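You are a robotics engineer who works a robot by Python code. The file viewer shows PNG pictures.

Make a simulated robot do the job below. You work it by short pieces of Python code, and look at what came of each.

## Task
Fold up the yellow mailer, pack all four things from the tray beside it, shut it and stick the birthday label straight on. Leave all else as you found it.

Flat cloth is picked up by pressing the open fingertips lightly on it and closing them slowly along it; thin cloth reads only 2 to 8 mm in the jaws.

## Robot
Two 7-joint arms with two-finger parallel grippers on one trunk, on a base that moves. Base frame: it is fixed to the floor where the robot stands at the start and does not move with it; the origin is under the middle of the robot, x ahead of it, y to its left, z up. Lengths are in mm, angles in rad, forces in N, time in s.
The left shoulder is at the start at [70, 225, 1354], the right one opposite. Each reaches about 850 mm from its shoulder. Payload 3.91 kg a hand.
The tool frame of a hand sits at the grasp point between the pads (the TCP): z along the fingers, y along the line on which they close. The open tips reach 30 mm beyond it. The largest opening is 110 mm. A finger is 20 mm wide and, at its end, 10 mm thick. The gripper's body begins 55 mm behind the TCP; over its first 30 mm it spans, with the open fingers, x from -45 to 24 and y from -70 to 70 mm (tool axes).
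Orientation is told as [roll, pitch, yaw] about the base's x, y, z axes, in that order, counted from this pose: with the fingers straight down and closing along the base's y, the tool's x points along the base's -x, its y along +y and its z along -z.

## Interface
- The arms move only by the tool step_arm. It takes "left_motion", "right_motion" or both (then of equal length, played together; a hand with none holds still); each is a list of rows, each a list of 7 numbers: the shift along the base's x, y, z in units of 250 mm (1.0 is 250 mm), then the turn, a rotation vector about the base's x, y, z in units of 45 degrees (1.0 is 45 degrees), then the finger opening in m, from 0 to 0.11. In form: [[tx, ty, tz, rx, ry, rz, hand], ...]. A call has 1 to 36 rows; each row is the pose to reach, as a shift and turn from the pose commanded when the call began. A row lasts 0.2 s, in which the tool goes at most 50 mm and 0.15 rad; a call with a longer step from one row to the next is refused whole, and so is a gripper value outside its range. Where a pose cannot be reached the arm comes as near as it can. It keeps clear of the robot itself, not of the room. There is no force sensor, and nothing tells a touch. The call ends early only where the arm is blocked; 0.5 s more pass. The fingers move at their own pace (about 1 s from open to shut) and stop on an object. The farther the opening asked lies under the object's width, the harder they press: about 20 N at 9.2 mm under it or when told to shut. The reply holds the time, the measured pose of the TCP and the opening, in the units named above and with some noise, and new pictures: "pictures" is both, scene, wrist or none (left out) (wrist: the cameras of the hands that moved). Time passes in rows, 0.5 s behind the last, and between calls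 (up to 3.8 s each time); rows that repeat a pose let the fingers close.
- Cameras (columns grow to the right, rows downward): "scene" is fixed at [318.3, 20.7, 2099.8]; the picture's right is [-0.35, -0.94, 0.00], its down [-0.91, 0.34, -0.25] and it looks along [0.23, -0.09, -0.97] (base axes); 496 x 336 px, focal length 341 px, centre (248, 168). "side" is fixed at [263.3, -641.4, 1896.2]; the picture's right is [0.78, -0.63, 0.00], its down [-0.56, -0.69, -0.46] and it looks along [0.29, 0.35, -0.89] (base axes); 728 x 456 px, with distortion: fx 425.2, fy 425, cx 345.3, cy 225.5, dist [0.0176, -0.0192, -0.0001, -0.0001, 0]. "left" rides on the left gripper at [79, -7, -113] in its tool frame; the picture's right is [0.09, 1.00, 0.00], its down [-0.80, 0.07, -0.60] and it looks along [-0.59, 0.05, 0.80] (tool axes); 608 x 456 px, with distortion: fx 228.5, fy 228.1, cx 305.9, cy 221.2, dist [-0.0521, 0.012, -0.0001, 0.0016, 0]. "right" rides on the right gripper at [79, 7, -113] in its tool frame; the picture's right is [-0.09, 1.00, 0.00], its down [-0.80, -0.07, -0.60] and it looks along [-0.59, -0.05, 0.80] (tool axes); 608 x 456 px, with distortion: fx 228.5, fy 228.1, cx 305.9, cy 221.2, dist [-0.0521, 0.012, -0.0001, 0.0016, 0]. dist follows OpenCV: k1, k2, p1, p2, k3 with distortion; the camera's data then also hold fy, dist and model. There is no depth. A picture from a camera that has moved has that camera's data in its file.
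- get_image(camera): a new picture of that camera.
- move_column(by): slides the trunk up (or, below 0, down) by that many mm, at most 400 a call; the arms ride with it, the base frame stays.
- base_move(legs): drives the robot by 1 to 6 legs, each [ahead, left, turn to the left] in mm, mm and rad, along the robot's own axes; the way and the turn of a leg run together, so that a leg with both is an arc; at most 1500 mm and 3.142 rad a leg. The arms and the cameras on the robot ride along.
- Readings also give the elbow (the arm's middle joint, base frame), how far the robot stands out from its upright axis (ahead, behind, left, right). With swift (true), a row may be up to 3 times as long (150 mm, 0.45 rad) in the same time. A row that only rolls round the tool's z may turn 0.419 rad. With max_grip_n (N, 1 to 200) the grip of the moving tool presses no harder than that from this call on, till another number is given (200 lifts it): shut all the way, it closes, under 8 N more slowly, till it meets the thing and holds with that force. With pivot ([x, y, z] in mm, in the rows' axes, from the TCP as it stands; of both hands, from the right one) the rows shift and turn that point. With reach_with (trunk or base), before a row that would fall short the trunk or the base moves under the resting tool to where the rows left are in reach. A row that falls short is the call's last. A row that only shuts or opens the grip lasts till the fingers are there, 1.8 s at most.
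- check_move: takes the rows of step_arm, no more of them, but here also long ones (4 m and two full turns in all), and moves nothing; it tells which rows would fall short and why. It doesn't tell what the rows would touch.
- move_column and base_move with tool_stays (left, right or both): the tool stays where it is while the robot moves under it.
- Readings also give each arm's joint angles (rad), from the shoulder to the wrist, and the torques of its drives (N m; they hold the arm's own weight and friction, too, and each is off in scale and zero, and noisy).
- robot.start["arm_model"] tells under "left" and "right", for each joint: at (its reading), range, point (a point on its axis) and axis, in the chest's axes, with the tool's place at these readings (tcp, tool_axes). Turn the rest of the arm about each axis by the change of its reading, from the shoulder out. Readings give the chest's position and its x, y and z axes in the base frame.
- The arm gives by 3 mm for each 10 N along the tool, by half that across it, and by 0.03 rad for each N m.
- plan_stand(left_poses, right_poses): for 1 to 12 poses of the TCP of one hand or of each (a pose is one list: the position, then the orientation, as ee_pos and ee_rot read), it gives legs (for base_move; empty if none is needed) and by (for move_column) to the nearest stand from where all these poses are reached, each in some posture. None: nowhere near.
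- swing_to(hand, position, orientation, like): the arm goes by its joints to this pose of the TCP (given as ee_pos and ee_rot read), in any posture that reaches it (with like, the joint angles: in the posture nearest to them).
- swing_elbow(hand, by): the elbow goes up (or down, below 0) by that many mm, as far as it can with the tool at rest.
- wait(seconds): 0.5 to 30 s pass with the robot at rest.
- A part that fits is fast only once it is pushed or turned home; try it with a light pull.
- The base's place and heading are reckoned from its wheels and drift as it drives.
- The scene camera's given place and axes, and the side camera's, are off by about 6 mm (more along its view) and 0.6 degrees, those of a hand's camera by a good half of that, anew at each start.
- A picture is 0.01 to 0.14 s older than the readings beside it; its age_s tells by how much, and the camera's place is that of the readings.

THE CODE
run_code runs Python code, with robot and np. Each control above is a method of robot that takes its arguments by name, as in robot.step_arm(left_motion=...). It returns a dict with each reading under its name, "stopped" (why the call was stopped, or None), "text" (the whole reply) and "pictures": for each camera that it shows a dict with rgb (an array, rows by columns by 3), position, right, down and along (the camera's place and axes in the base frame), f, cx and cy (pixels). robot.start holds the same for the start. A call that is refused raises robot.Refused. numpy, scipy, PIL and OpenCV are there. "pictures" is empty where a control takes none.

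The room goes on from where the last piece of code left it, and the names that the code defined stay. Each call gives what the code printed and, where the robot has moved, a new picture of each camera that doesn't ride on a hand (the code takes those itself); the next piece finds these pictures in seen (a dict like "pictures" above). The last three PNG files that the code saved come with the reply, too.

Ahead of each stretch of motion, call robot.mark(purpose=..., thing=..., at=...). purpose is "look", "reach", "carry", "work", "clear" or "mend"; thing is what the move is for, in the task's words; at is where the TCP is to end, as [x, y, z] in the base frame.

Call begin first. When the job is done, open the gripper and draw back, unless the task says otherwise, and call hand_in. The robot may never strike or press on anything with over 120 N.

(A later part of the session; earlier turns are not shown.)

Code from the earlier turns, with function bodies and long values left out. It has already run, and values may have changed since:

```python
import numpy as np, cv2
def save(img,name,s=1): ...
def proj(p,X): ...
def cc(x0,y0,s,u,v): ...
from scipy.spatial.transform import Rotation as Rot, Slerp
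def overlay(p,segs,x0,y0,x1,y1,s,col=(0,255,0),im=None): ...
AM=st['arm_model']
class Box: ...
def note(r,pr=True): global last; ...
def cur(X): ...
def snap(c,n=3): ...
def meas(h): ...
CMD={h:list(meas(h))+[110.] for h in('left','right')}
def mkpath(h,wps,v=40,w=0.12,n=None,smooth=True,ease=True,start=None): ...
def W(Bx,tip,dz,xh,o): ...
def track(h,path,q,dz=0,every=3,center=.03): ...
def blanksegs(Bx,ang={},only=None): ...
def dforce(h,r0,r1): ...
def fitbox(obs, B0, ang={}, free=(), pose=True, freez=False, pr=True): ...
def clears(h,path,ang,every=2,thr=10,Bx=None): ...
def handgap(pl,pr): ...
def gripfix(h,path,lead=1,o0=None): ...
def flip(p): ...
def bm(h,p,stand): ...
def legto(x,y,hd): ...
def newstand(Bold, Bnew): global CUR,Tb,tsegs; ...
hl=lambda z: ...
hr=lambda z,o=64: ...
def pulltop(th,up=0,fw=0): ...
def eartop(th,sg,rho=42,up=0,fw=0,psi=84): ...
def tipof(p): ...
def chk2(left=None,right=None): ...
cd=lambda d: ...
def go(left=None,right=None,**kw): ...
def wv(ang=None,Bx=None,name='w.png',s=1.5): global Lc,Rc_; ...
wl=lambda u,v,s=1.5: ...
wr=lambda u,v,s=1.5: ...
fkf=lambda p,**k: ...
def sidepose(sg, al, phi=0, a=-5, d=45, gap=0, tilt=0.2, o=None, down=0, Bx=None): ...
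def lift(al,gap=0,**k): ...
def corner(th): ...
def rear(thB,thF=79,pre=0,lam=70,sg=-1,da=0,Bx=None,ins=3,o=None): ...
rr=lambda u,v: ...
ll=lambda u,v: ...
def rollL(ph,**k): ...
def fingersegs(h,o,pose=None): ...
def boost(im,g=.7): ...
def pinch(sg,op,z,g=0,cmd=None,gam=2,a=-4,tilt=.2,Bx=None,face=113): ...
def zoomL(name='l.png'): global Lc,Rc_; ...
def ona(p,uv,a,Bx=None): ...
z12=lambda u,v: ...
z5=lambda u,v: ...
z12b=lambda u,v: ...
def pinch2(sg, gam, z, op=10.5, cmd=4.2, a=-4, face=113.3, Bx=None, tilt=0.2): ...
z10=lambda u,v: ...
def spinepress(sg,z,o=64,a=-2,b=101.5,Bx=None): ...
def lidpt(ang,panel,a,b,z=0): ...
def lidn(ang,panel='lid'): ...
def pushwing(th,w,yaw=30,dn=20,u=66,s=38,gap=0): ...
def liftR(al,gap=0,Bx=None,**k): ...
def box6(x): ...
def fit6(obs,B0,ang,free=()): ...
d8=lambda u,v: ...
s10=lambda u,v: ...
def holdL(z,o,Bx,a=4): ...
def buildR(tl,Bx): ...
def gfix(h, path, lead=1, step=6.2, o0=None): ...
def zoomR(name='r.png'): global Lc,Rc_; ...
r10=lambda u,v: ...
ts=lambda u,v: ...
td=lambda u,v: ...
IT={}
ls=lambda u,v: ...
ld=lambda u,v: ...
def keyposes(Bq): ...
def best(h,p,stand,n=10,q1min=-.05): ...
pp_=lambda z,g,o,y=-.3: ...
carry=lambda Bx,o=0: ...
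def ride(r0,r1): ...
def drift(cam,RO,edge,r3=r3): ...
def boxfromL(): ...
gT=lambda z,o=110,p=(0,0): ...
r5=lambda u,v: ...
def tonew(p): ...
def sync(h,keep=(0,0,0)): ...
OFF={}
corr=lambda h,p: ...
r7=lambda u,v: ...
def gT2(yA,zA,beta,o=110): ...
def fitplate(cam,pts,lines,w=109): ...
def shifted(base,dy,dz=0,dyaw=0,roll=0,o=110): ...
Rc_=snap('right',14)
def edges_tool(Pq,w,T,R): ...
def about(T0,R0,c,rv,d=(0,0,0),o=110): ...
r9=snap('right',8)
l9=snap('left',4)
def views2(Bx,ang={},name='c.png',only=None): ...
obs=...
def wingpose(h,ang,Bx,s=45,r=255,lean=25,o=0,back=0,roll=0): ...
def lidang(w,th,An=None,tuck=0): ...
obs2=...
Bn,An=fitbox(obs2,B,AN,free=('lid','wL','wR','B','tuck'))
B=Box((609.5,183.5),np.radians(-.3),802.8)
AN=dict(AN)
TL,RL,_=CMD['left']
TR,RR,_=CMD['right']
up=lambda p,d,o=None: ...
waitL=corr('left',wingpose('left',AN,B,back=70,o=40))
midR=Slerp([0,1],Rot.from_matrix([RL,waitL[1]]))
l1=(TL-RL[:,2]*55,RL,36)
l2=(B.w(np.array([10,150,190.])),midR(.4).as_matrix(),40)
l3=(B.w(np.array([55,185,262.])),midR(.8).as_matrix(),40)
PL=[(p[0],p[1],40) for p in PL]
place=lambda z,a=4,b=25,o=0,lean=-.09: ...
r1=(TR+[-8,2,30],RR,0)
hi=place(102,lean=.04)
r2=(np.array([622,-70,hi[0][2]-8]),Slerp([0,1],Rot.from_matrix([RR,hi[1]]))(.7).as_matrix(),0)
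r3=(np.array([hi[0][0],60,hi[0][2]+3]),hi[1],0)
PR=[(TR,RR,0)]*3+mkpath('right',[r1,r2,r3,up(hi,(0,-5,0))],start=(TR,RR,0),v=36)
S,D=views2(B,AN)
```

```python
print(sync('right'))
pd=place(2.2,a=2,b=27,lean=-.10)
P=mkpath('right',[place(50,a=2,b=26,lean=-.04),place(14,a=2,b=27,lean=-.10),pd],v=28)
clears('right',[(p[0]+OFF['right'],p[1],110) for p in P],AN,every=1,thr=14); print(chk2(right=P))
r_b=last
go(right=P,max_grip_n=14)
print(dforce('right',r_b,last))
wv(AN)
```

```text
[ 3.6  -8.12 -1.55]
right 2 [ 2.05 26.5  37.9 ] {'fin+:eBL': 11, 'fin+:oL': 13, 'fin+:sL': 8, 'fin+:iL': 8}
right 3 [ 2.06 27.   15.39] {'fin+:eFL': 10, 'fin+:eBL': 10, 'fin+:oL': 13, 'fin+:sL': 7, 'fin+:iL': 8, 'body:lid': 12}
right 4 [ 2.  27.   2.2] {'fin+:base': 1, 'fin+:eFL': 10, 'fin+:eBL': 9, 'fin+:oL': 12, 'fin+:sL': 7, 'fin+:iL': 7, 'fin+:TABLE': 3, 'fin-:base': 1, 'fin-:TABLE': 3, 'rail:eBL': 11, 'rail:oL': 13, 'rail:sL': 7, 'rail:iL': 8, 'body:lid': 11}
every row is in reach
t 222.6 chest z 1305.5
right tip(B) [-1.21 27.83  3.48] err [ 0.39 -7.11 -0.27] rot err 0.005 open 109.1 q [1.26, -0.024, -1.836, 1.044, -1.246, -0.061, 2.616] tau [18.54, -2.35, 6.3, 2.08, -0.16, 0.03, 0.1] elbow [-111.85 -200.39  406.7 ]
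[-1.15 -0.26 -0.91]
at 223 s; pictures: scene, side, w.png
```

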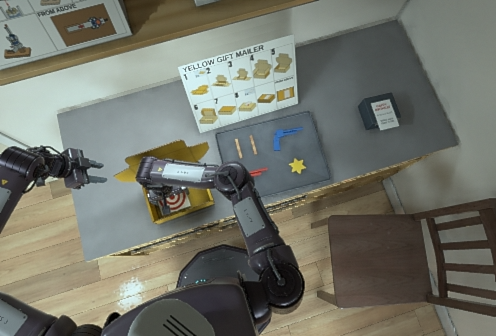

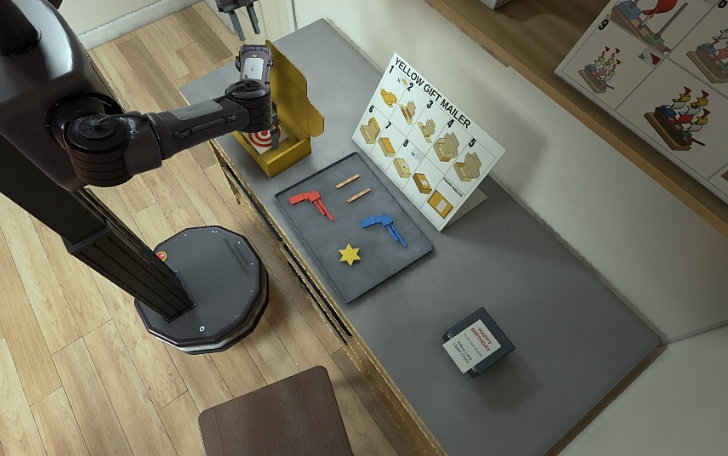

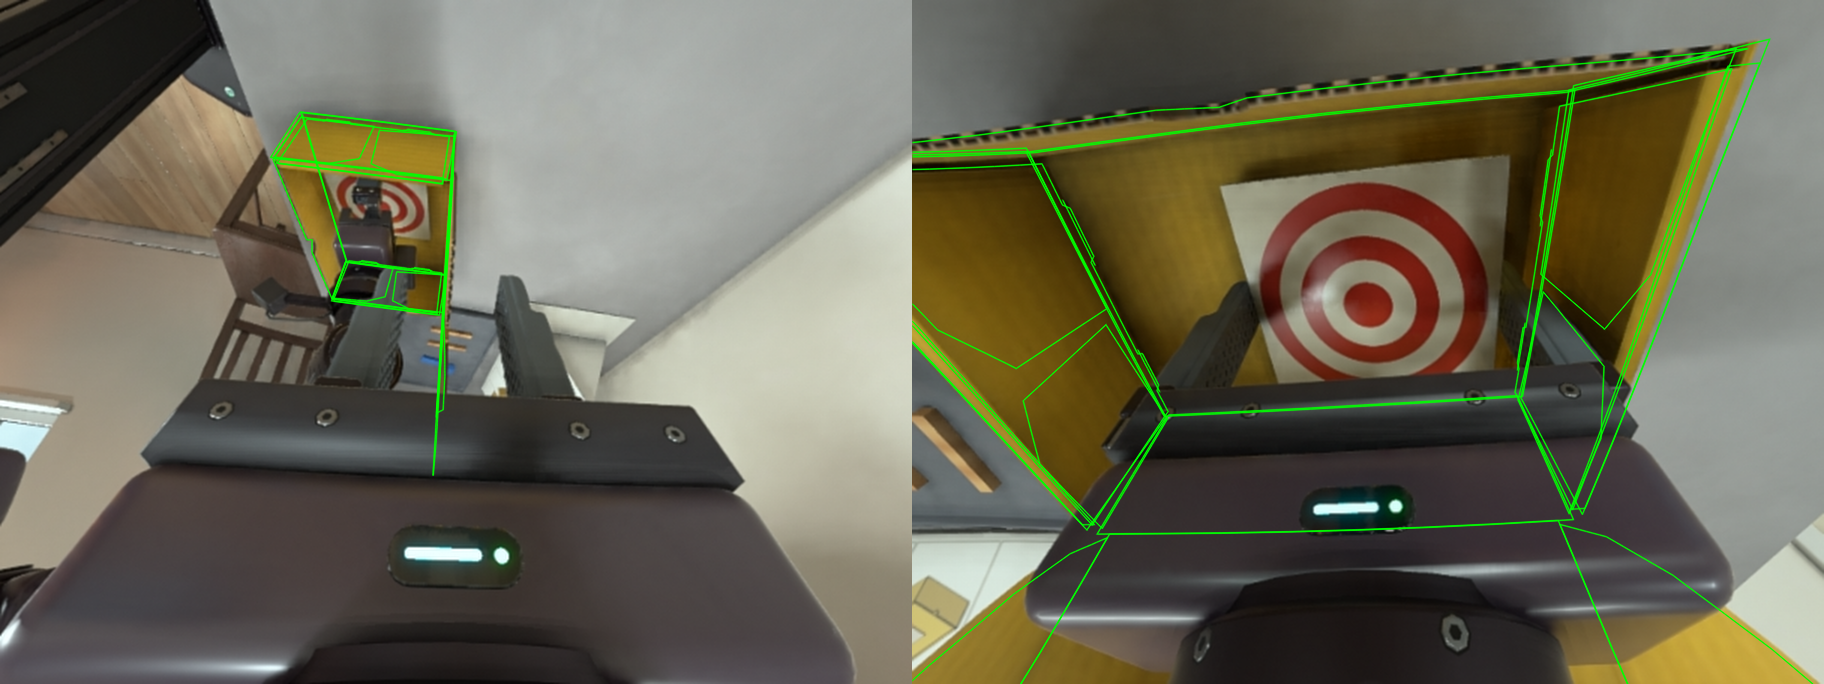

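```python
D=snap('side',8); S=snap('scene',8)
def topview(p,x0,x1,y0,y1,z,s=4):
    # rectified view: up = +x, left = +y
    xs=np.arange(x1,x0,-1/s); ys=np.arange(y1,y0,-1/s); X,Y=np.meshgrid(xs,ys,indexing='ij')
    uv=proj(p,np.c_[X.ravel(),Y.ravel(),np.full(X.size,z)]).reshape(*X.shape,2).astype(np.float32)
    im=cv2.remap(p['rgb'],uv[...,0],uv[...,1],cv2.INTER_CUBIC)
    for x in np.arange(np.ceil(x0/20)*20,x1,20):
        r=int((x1-x)*s); cv2.line(im,(0,r),(12,r),(255,255,255),1); cv2.putText(im,str(int(x)),(14,r+4),0,.4,(255,255,255),1)
        for y in np.arange(np.ceil(y0/20)*20,y1,20): cv2.circle(im,(int((y1-y)*s),r),1,(255,255,255),-1)
    for y in np.arange(np.ceil(y0/20)*20,y1,20):
        c=int((y1-y)*s); cv2.line(im,(c,0),(c,12),(255,255,255),1); cv2.putText(im,str(int(y)),(c-14,24),0,.4,(255,255,255),1)
    return im
save(topview(D,490,760,-400,0,813),'a.png')
save(topview(r9,560,760,-400,0,813),'b.png')
print({k:np.round(v) for k,v in IT.items()})
```

```text
{'tFL': array([765., -71., 817.]), 'tFR': array([ 753., -181.,  821.]), 'tNR': array([ 641., -172.,  820.]), 'tNL': array([654., -59., 814.]), 'tC': array([ 704., -120.,  818.]), 'rG1': array([532., -26., 811.]), 'rG2': array([526., -52., 814.]), 'rM': array([ 589., -170.,  812.]), 'bG1': array([ 648., -220.,  808.]), 'bG2': array([ 641., -244.,  814.]), 'bM': array([ 696., -364.,  813.]), 's0': array([ 577., -253.,  809.]), 's1': array([ 592., -286.,  814.]), 's2': array([ 573., -313.,  815.]), 's3': array([ 538., -312.,  817.]), 's4': array([ 524., -280.,  809.]), 's5': array([ 542., -252.,  812.]), 'trFL': array([792., -28., 816.]), 'trFR': array([ 752., -413.,  815.]), 'trNR': array([ 466., -384.,  807.]), 'trNL': array([505.,   3., 809.]), 'lFL': array([ 680., -633.,  877.]), 'lFR': array([ 668.,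 -709.,  882.]), 'lNR': array([ 556., -696.,  878.]), 'lNL': array([ 566., -621.,  872.]), 'dFL': array([ 704., -616.,  883.]), 'dFR': array([ 694., -733.,  873.]), 'dNR': array([ 588., -720.,  876.]), 'dNL': array([ 599., -603.,  879.])}
at 223 s; pictures: a.png, b.png
```

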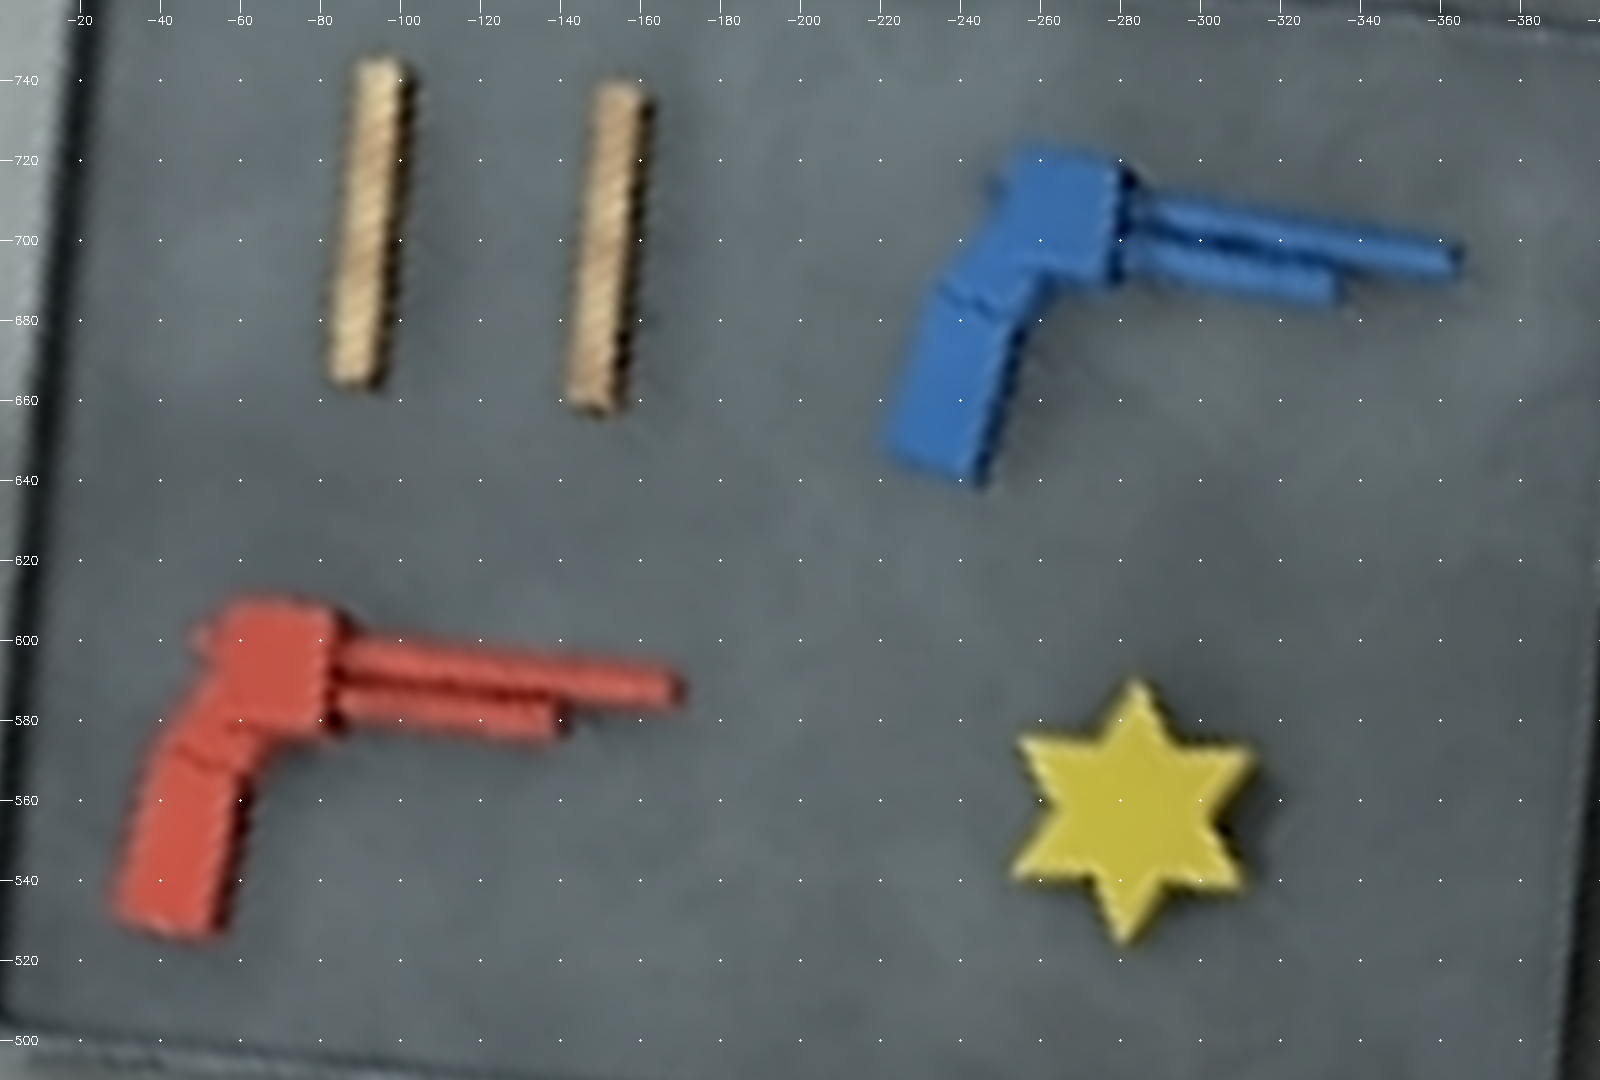

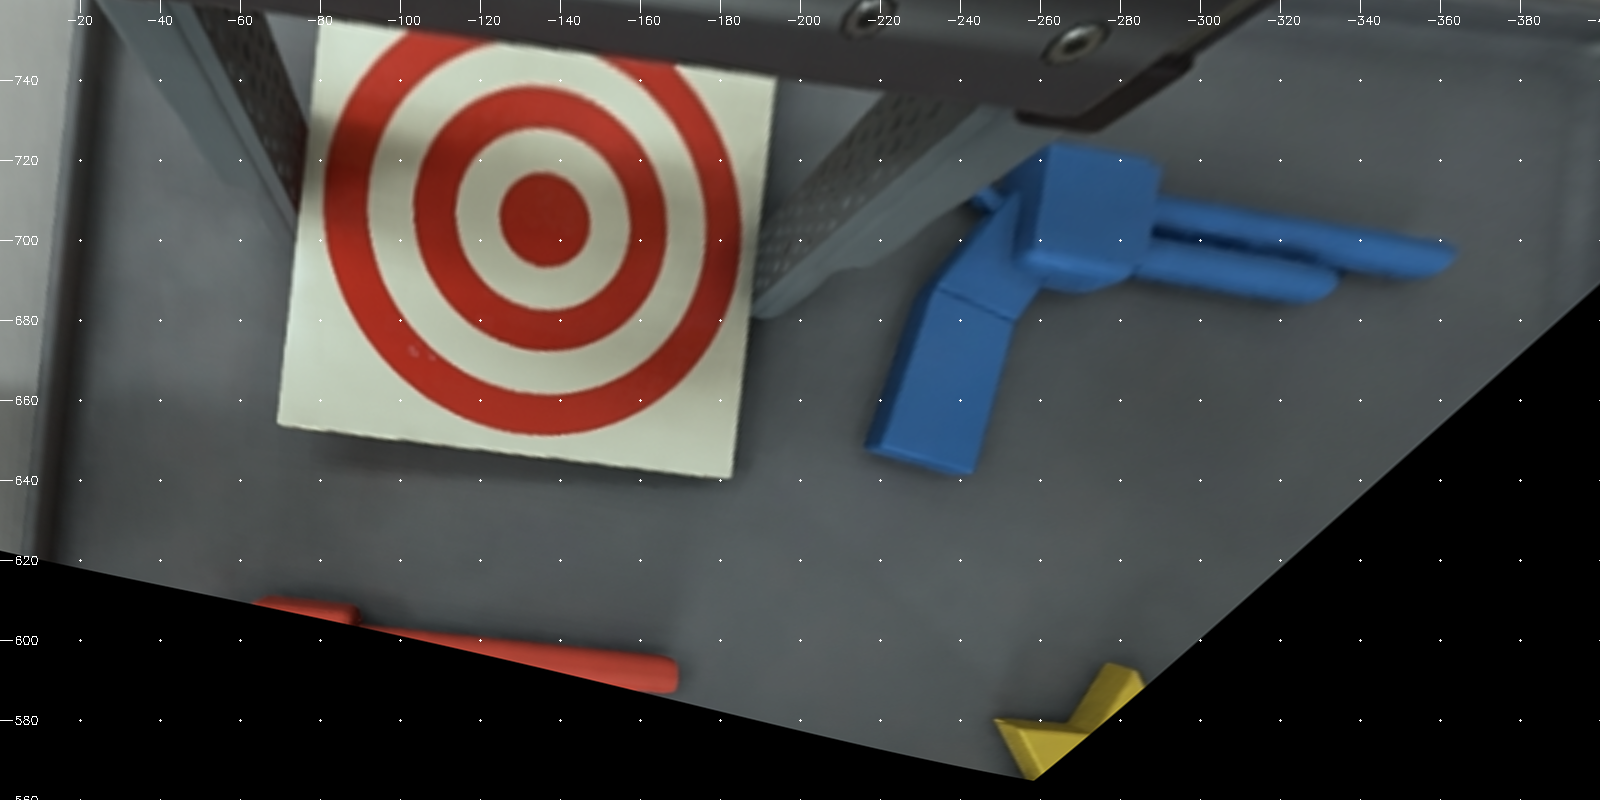

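```python
TR,RR,_=CMD['right']
P=[(TR+[0,0,-1.2],RR,110),(TR+[0,0,-1.2],RR,110),(TR+[0,-.8,3],RR,110),(TR+[0,-1.6,9],RR,110),(TR+[0,-2,18],RR,110),(TR+[0,-2,30],RR,110)]
robot.mark(purpose='clear',thing='target board',at=[float(x) for x in P[-1][0]+OFF['right']])
go(right=P)
wv(AN)
```

```text
t 224.3 chest z 1303.6
right tip(B) [ 0.32 26.67 33.3 ] err [ 1.95 -6.26 -0.45] rot err 0.006 open 110.2 q [1.323, 0.002, -1.819, 1.126, -1.288, -0.035, 2.665] tau [17.98, -0.81, 6.81, 1.73, -0.11, 0.02, 0.14] elbow [-105.62 -206.16  422.7 ]
at 224 s; pictures: scene, side, w.png
```

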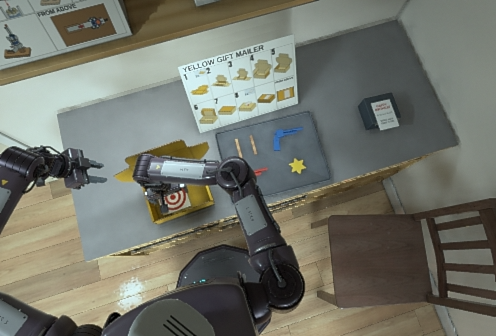

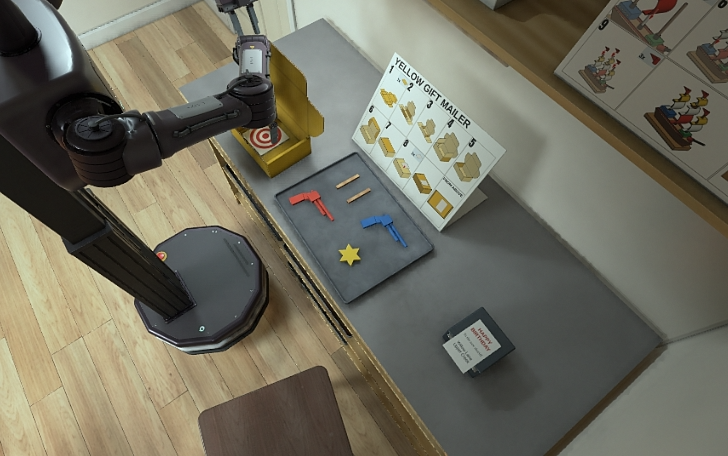

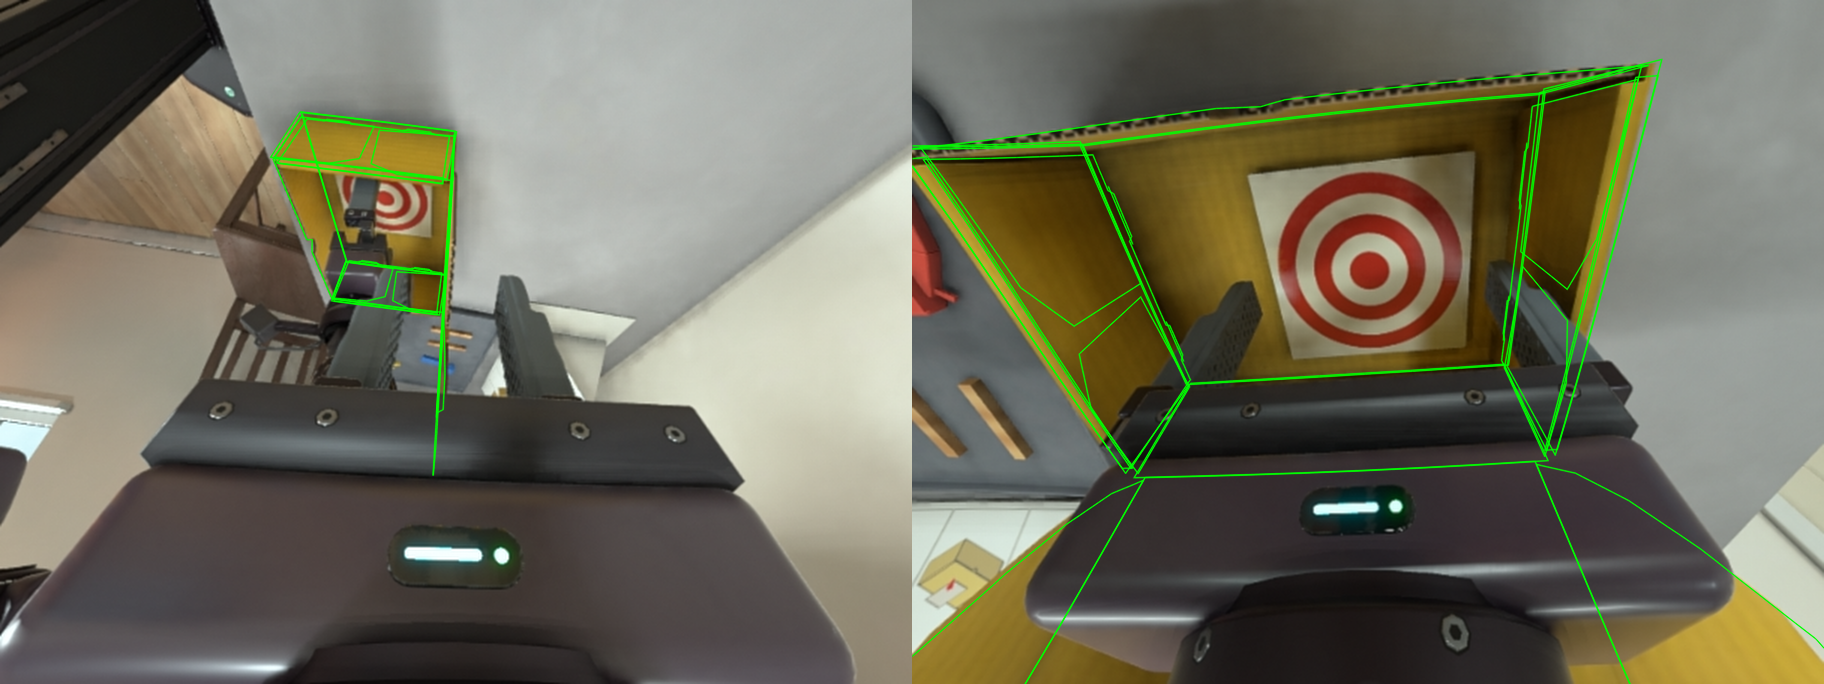

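```python
Wd=Box((0,0),0,0)
def down(x,y,z,camhd,lean=.06,o=0,Bx=None,h='right'):
    c=np.array([np.cos(np.radians(camhd)),np.sin(np.radians(camhd)),0])
    return corr(h,W(Bx or Wd,(x,y,z),-c*lean+[0,0,-1],c,o))
save(topview(Rc_,520,700,70,300,811,4),'a.png')
sync('right')
st=(557.5,-282.5); sh=236.6
wp=[down(-2,20,92,184,0,100,B),down(-15,-60,106,200,.06,88,B),down(570,-130,900,225,.06,80),down(st[0],st[1]+8,858,sh,.06,80),down(*st,840,sh,.06,80)]
P=gfix('right',mkpath('right',wp,v=44,w=.13))
clears('right',[(p[0]+OFF['right'],p[1],p[2]) for p in P],AN,every=1,thr=12); print(len(P),chk2(right=P))
robot.mark(purpose='reach',thing='star',at=[st[0],st[1],835.])
go(right=P)
Rc_=snap('right',4); save(np.hstack([cv2.resize(Rc_['rgb'],(960,720)),topview(Rc_,470,650,-380,-180,812.5,4)]),'b.png')
```

```text
16 every row is in reach
t 228.6 chest z 1306.0
right tip(B) [ -47.64 -466.98   37.25] err [ 3.79 -7.12 -0.4 ] rot err 0.008 open 80.5 q [1.52, 1.264, -2.098, 1.491, -0.948, 0.07, 0.784] tau [11.3, 1.42, 6.86, 0.31, 0.17, -0.1, 0.06] elbow [-303.98 -500.5   487.9 ]
at 229 s; pictures: scene, side, a.png, b.png
```

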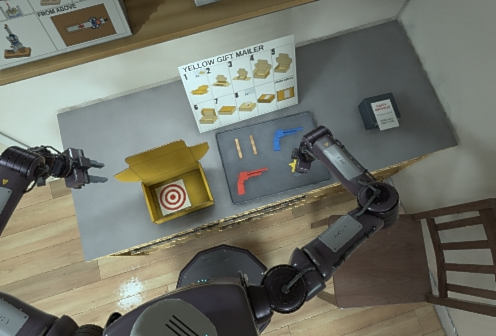

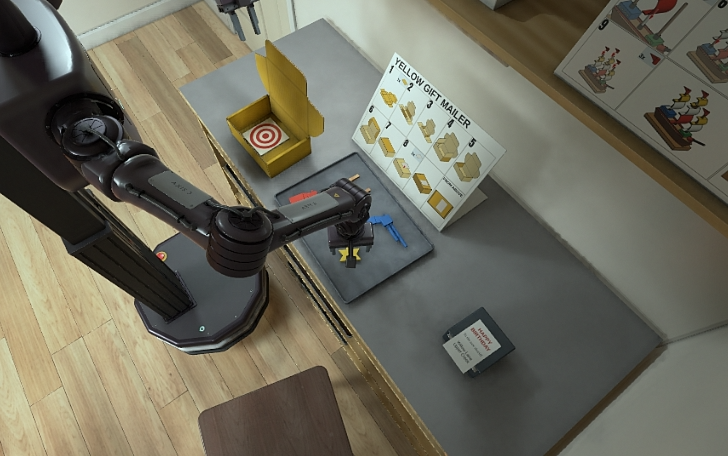

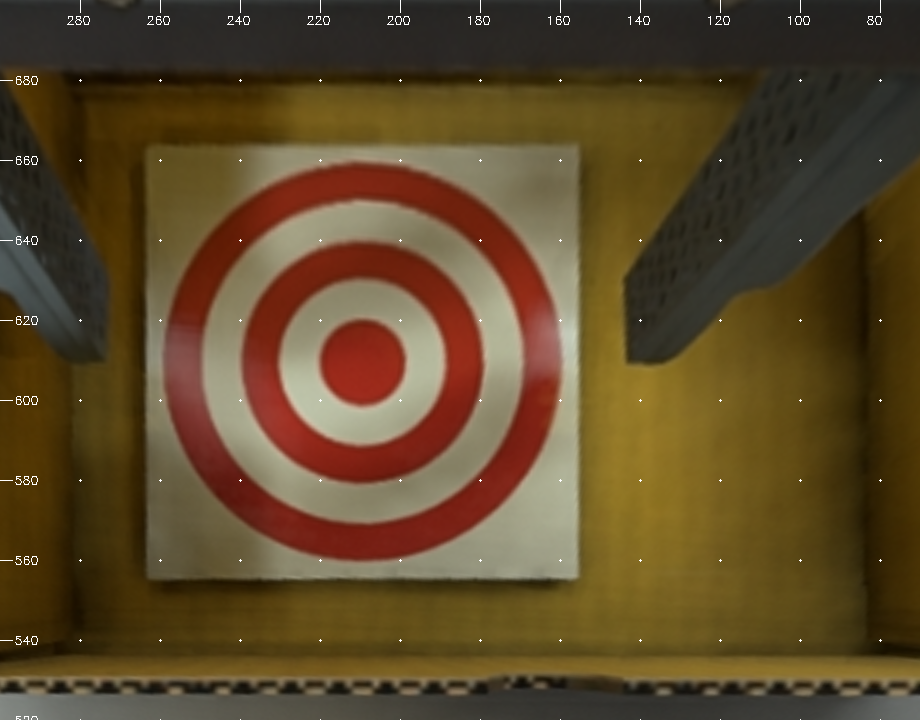

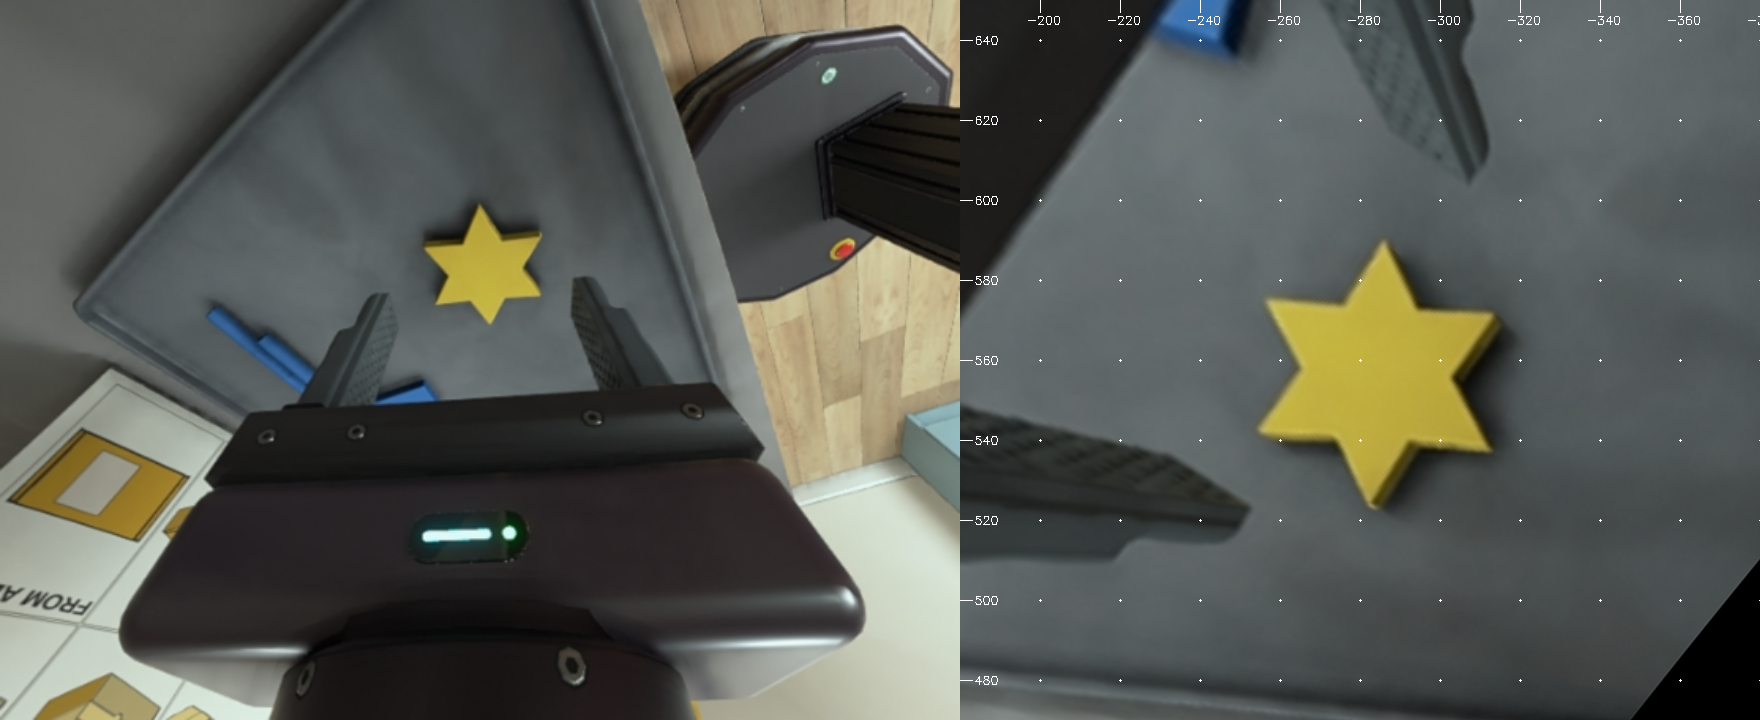

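```python
sync('right'); st=(556.7,-284.2); sh=237.6
g=down(*st,805,sh,.06,72)
P=mkpath('right',[down(*st,815,sh,.06,72),g],v=22); P=[(p[0],p[1],72) for p in P]
P+= [(g[0],g[1],0)]
r_b=last
robot.mark(purpose='reach',thing='star',at=[st[0],st[1],835.])
go(right=P,max_grip_n=14); print(dforce('right',r_b,last))
Rc_=snap('right',2); save(Rc_['rgb'],'b.png',1.5)
T,R=meas('right'); print(T+30*R[:,2])
wp=[down(st[0],st[1]+6,835,sh,.06,0),down(572,-150,893,238,.06,0),down(-20,-150,100,240,.06,0,B),down(-18,-66,92,240,.06,0,B),down(-18,-62,50,240,.06,0,B),down(-18,-62,12,240,.06,0,B)]
P=mkpath('right',wp,v=42)
clears('right',[(p[0]+OFF['right'],p[1],56) for p in P],AN,every=1,thr=14); print(len(P),chk2(right=P))
```

```text
t 230.3 chest z 1301.5
right tip(B) [ -50.04 -468.35    3.09] err [ 4.15 -7.49  0.48] rot err 0.005 open 50.4 q [1.51, 1.201, -2.206, 1.442, -0.836, 0.101, 0.792] tau [11.18, 0.48, 5.68, 1.07, 0.35, 0.14, 0.12] elbow [-286.02 -493.4   479.2 ]
[ 0.44  1.46 -3.74]
[ 557.   -284.58  805.89]
right 13 [-18.  -62.   40.7] {'fin+:F': 14, 'fin-:sR': 11, 'fin-:iR': 12}
right 14 [-18. -62.  12.] {'fin+:base': 11, 'fin+:F': 13, 'fin+:TABLE': 14, 'fin-:base': 11, 'fin-:eBR': 13, 'fin-:sR': 10, 'fin-:iR': 10, 'fin-:TABLE': 14, 'rail:sR': 12, 'rail:iR': 12}
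15 every row is in reach
at 230 s; pictures: scene, side, b.png
```

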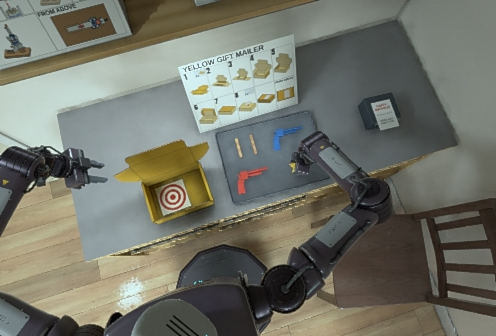

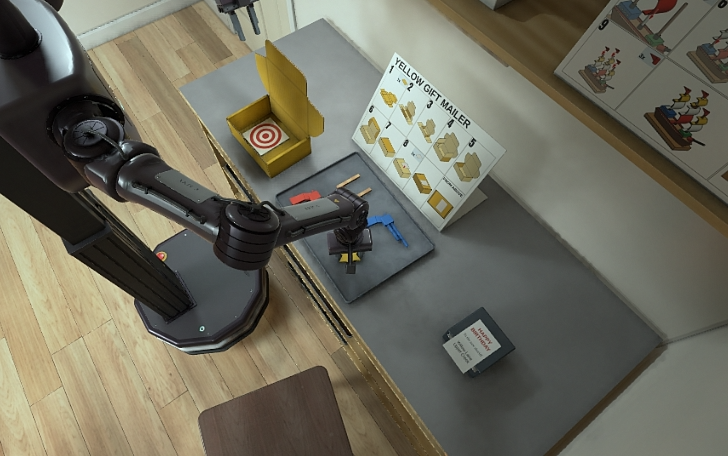

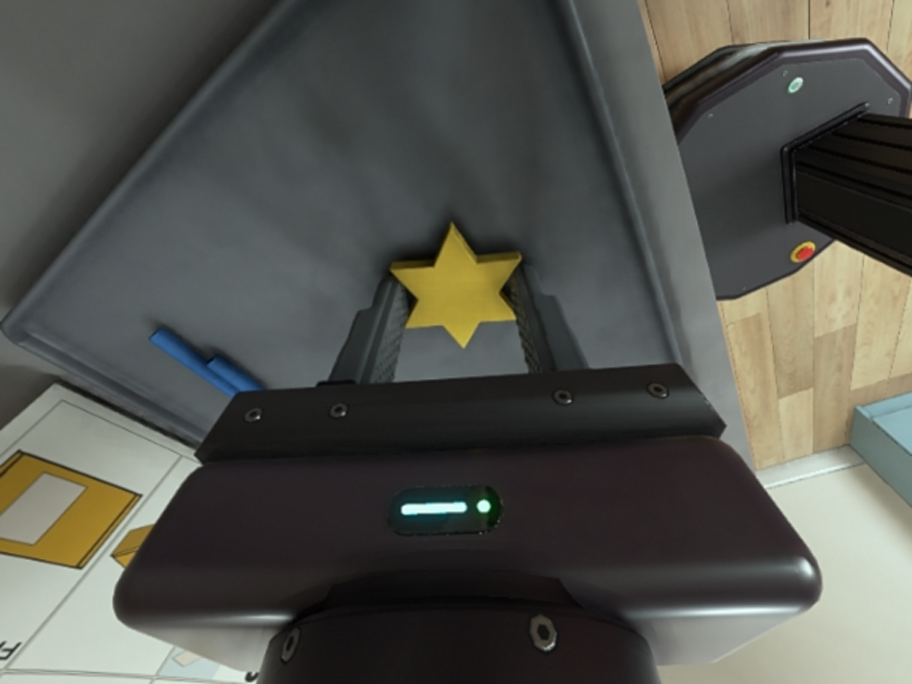

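```python
D2=snap('side',8)
a=topview(D,470,800,-430,20,813,2.5); b=topview(D2,470,800,-430,20,813,2.5)
save(np.vstack([a,b]),'a.png')
```

```text
at 230 s; pictures: a.png
```

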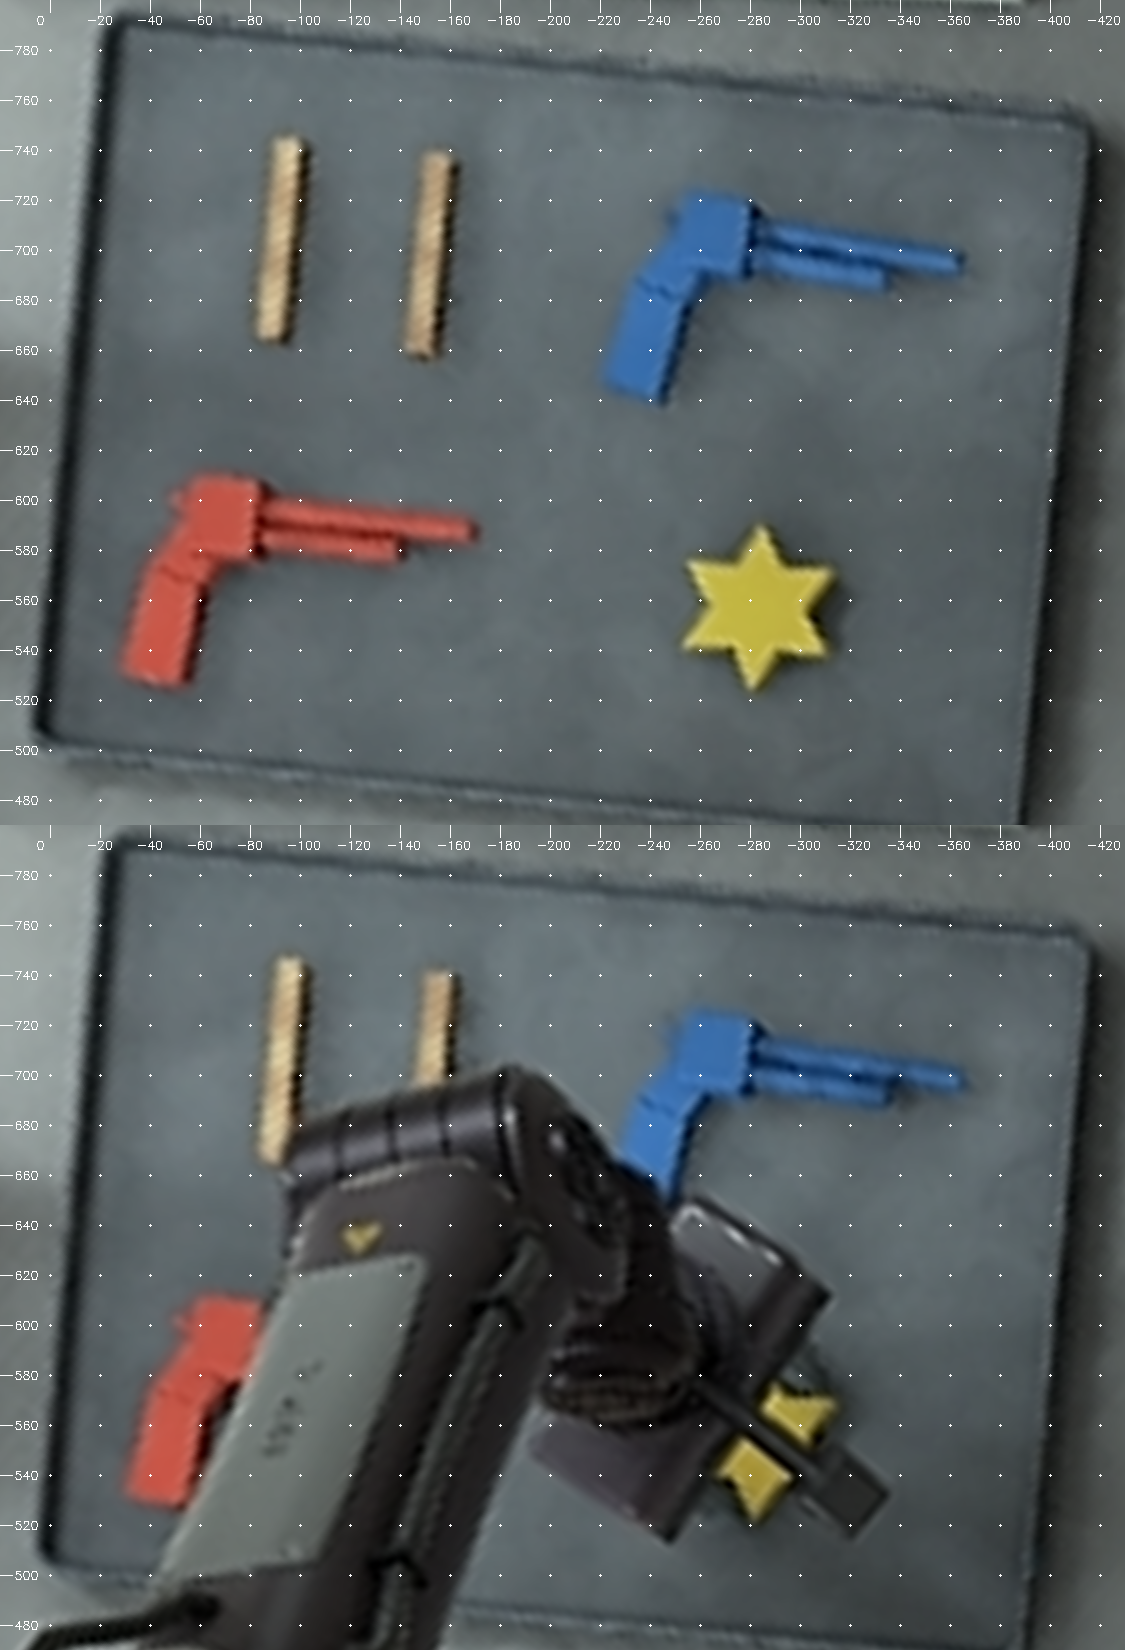

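```python
robot.mark(purpose='carry',thing='star',at=[float(x) for x in B.w(np.array([-18,-62,31.]))])
go(right=P,max_grip_n=14)
Rc_=snap('right',3); save(np.hstack([cv2.resize(Rc_['rgb'],(960,720)),topview(Rc_,520,700,70,300,809,4)]),'b.png')
print(sync('right'))
```

```text
t 233.8 chest z 1301.2
right tip(B) [-21.74 -61.2   14.06] err [ 0.04 -6.38  1.65] rot err 0.002 open 49.7 q [1.407, 0.356, -2.002, 1.587, -1.021, -0.171, 1.693] tau [16.94, -0.04, 7.26, 2.1, 0.12, -0.12, 0.15] elbow [-118.06 -313.22  444.5 ]
[ 0.   -6.38  1.65]
at 234 s; pictures: scene, side, b.png
```

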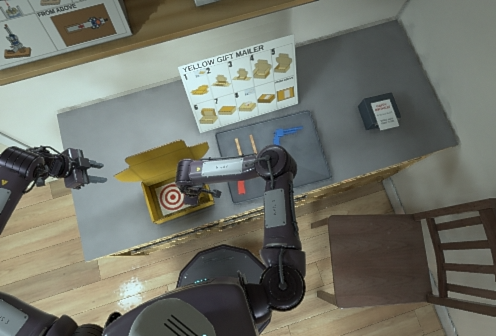

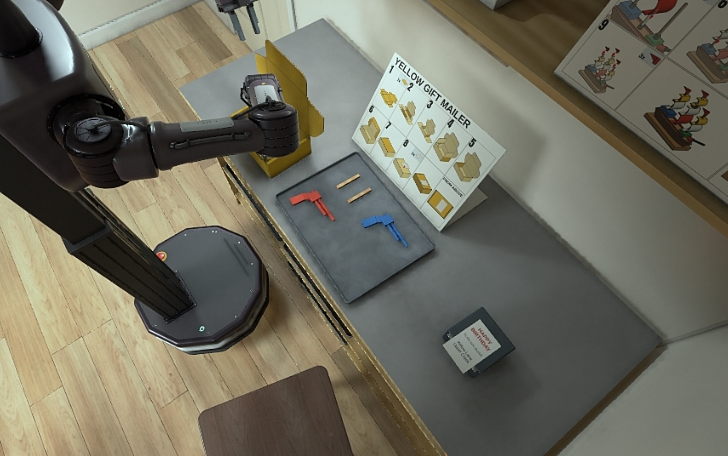

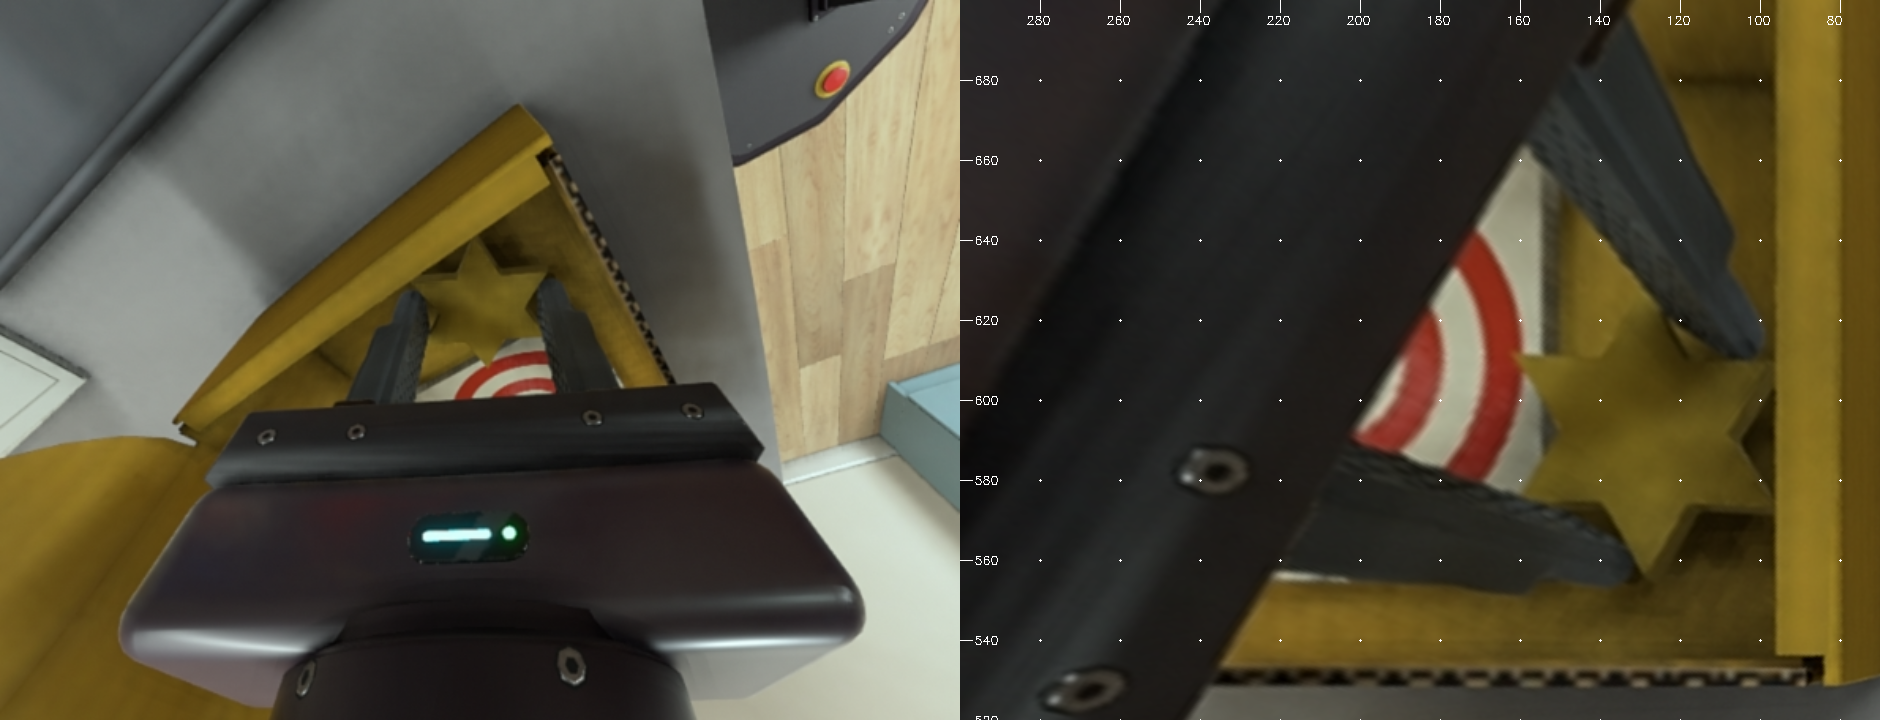

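```python
print(AM['right']['range'])
sd=down(-19,-63,2,240,.06,0,B)
P1=mkpath('right',[sd],v=7,ease=False); P1+=[(sd[0],sd[1],60)]
gr=(562,-50); rh=165.3
wp=[down(-19,-63,50,240,.06,60,B),down(-22,-72,96,232,.06,60,B),down(-35,-150,102,200,.1,54,B),down(gr[0],gr[1]+4,868,rh+4,.1,48),down(*gr,842,rh,.1,48)]
P2=gfix('right',mkpath('right',wp,v=42,w=.135,start=P1[-1]),o0=60)
clears('right',[(p[0]+OFF['right'],p[1],p[2]) for p in P2],AN,every=1,thr=10); print(len(P2),chk2(right=P1+P2))
P3=mkpath('right',[down(*gr,807,rh,.1,0),down(*gr,890,rh,.1,0),down(0,-100,102,172,.1,0,B),down(15,60,100,172,.1,0,B),down(17,62,10,172,.1,0,B)],start=P2[-1])
q=track('right',P1+P2+P3,last['right_joint angles'],every=4)
print(chk2(right=P1+P2+P3))
clears('right',[(p[0]+OFF['right'],p[1],36) for p in P3],AN,every=1,thr=14)
print(handgap(CMD['left'],P3[-1]),handgap(CMD['left'],P3[-4]))
```

```text
[[-1.15192, 2.96706], [-0.40143, 2.56563], [-2.56563, 2.56563], [0.03491, 2.51327], [-1.46608, 1.46608], [-2.00713, 2.00713], [-3.00197, 3.00197]]
right 0 [-19.   -63.    30.47] {'fin-:sR': 9, 'fin-:iR': 9}
13 every row is in reach
right 0 [1.33, 0.37, -1.93, 1.54, -1.06, -0.21, 1.63] err 0.0 marg 0.41 elbow [-120.22 -311.97  425.02] w5 [-14.94 -77.92 299.26] w6 [-26.96 -67.07 226.01]
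right 4 [1.31, 0.44, -1.72, 1.64, -1.26, -0.26, 1.68] err 0.0 marg 0.21 elbow [-128.04 -330.77  425.13] w5 [-11.28 -80.28 352.32] w6 [-26.14 -68.42 279.74]
right 8 [1.39, 0.65, -1.71, 1.86, -1.3, -0.26, 2.17] err 0.0 marg 0.17 elbow [-154.67 -386.37  451.68] w5 [ -35.   -133.75  392.21] w6 [ -47.   -122.64  318.99]
right 12 [1.29, 0.91, -1.65, 1.95, -1.29, -0.35, 2.5] err 0.0 marg 0.18 elbow [-211.11 -441.95  442.95] w5 [ -51.72 -213.92  377.58] w6 [ -65.38 -198.94  305.35]
right 16 [1.01, 0.92, -1.52, 1.79, -1.17, -0.49, 2.54] err 0.0 marg 0.29 elbow [-235.31 -443.47  395.96] w5 [ -50.67 -246.61  301.99] w6 [ -67.42 -221.85  233.18]
right 20 [1.05, 0.96, -1.36, 1.92, -1.4, -0.44, 2.66] err 0.0 marg 0.07 elbow [-239.54 -451.74  409.58] w5 [ -50.22 -241.45  369.39] w6 [ -67.42 -221.85  299.04]
right 24 [1.35, 0.54, -1.63, 1.72, -1.39, -0.31, 2.84] err 0.0 marg 0.07 elbow [-138.25 -356.9   437.97] w5 [  -9.09 -106.06  392.47] w6 [-22.82 -97.1  319.25]
right 28 [1.35, 0.02, -1.63, 1.3, -1.42, -0.3, 2.94] err 0.0 marg 0.04 elbow [-100.07 -207.99  430.72] w5 [  5.66  54.6  391.45] w6 [ -7.79  60.98 317.91]
right 32 [1.09, -0.05, -1.54, 1.03, -1.3, -0.53, 2.67] err 0.0 marg 0.17 elbow [-127.19 -185.43  360.39] w5 [ 19.72  50.88 295.17] w6 [ -4.63  71.53 227.28]
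every row is in reach
right 1 [ -46.28 -233.75    5.83] {'fin+:TABLE': 7, 'fin-:TABLE': 7}
right 2 [ -46.28 -233.75    6.32] {'fin+:TABLE': 8, 'fin-:TABLE': 8}
right 15 [16.75 61.79 47.8 ] {'fin+:oL': 14, 'fin+:sL': 9, 'fin+:iL': 9}
right 16 [17. 62. 10.] {'fin+:base': 9, 'fin+:eBL': 10, 'fin+:oL': 13, 'fin+:sL': 7, 'fin+:iL': 8, 'fin+:TABLE': 11, 'fin-:base': 9, 'fin-:TABLE': 11, 'rail:sL': 10, 'rail:iL': 10}
80.62945645176347 66.950298317863
at 234 s; pictures: scene, side
```

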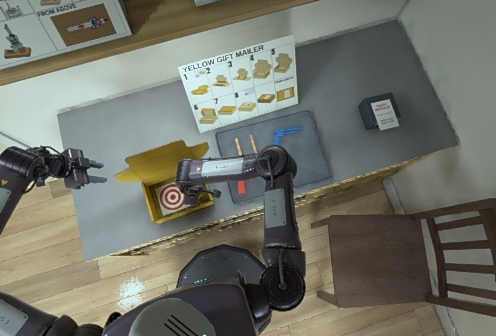

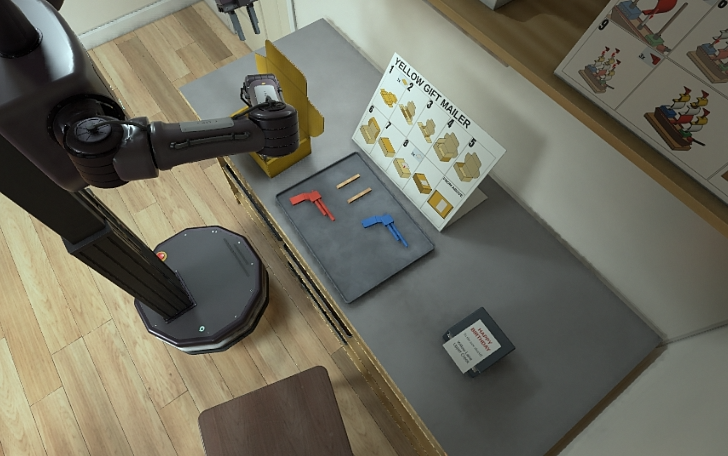

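```python
r_b=last
go(right=P1,max_grip_n=14); print(dforce('right',r_b,last))
robot.mark(purpose='reach',thing='red pistol',at=[gr[0],gr[1],837.])
go(right=P2)
Rc_=snap('right',3); save(np.hstack([cv2.resize(Rc_['rgb'],(960,720)),topview(Rc_,480,660,-200,20,815,4)]),'b.png')
S,D=views2(None)
print(sync('right'))
```

```text
t 235.5 chest z 1301.3
right tip(B) [-17.53 -61.01   0.18] err [ 1.35 -4.36 -0.17] rot err 0.006 open 60.2 q [1.384, 0.347, -2.012, 1.546, -0.998, -0.178, 1.667] tau [15.11, 1.41, 4.96, 1.03, -0.44, -0.38, 0.0] elbow [-117.36 -312.72  435.4 ]
[ 0.66 -2.3  -5.91]
t 239.5 chest z 1302.6
right tip(B) [ -45.85 -233.5    38.13] err [ 0.48 -6.02  0.58] rot err 0.004 open 47.9 q [1.379, 0.909, -1.92, 1.876, -1.079, -0.351, 2.693] tau [14.38, 0.93, 7.01, 3.07, 0.07, -0.07, 0.13] elbow [-214.66 -446.53  452.3 ]
[ 0.45 -6.02  0.58]
at 240 s; pictures: scene, side, b.png, c.png
```

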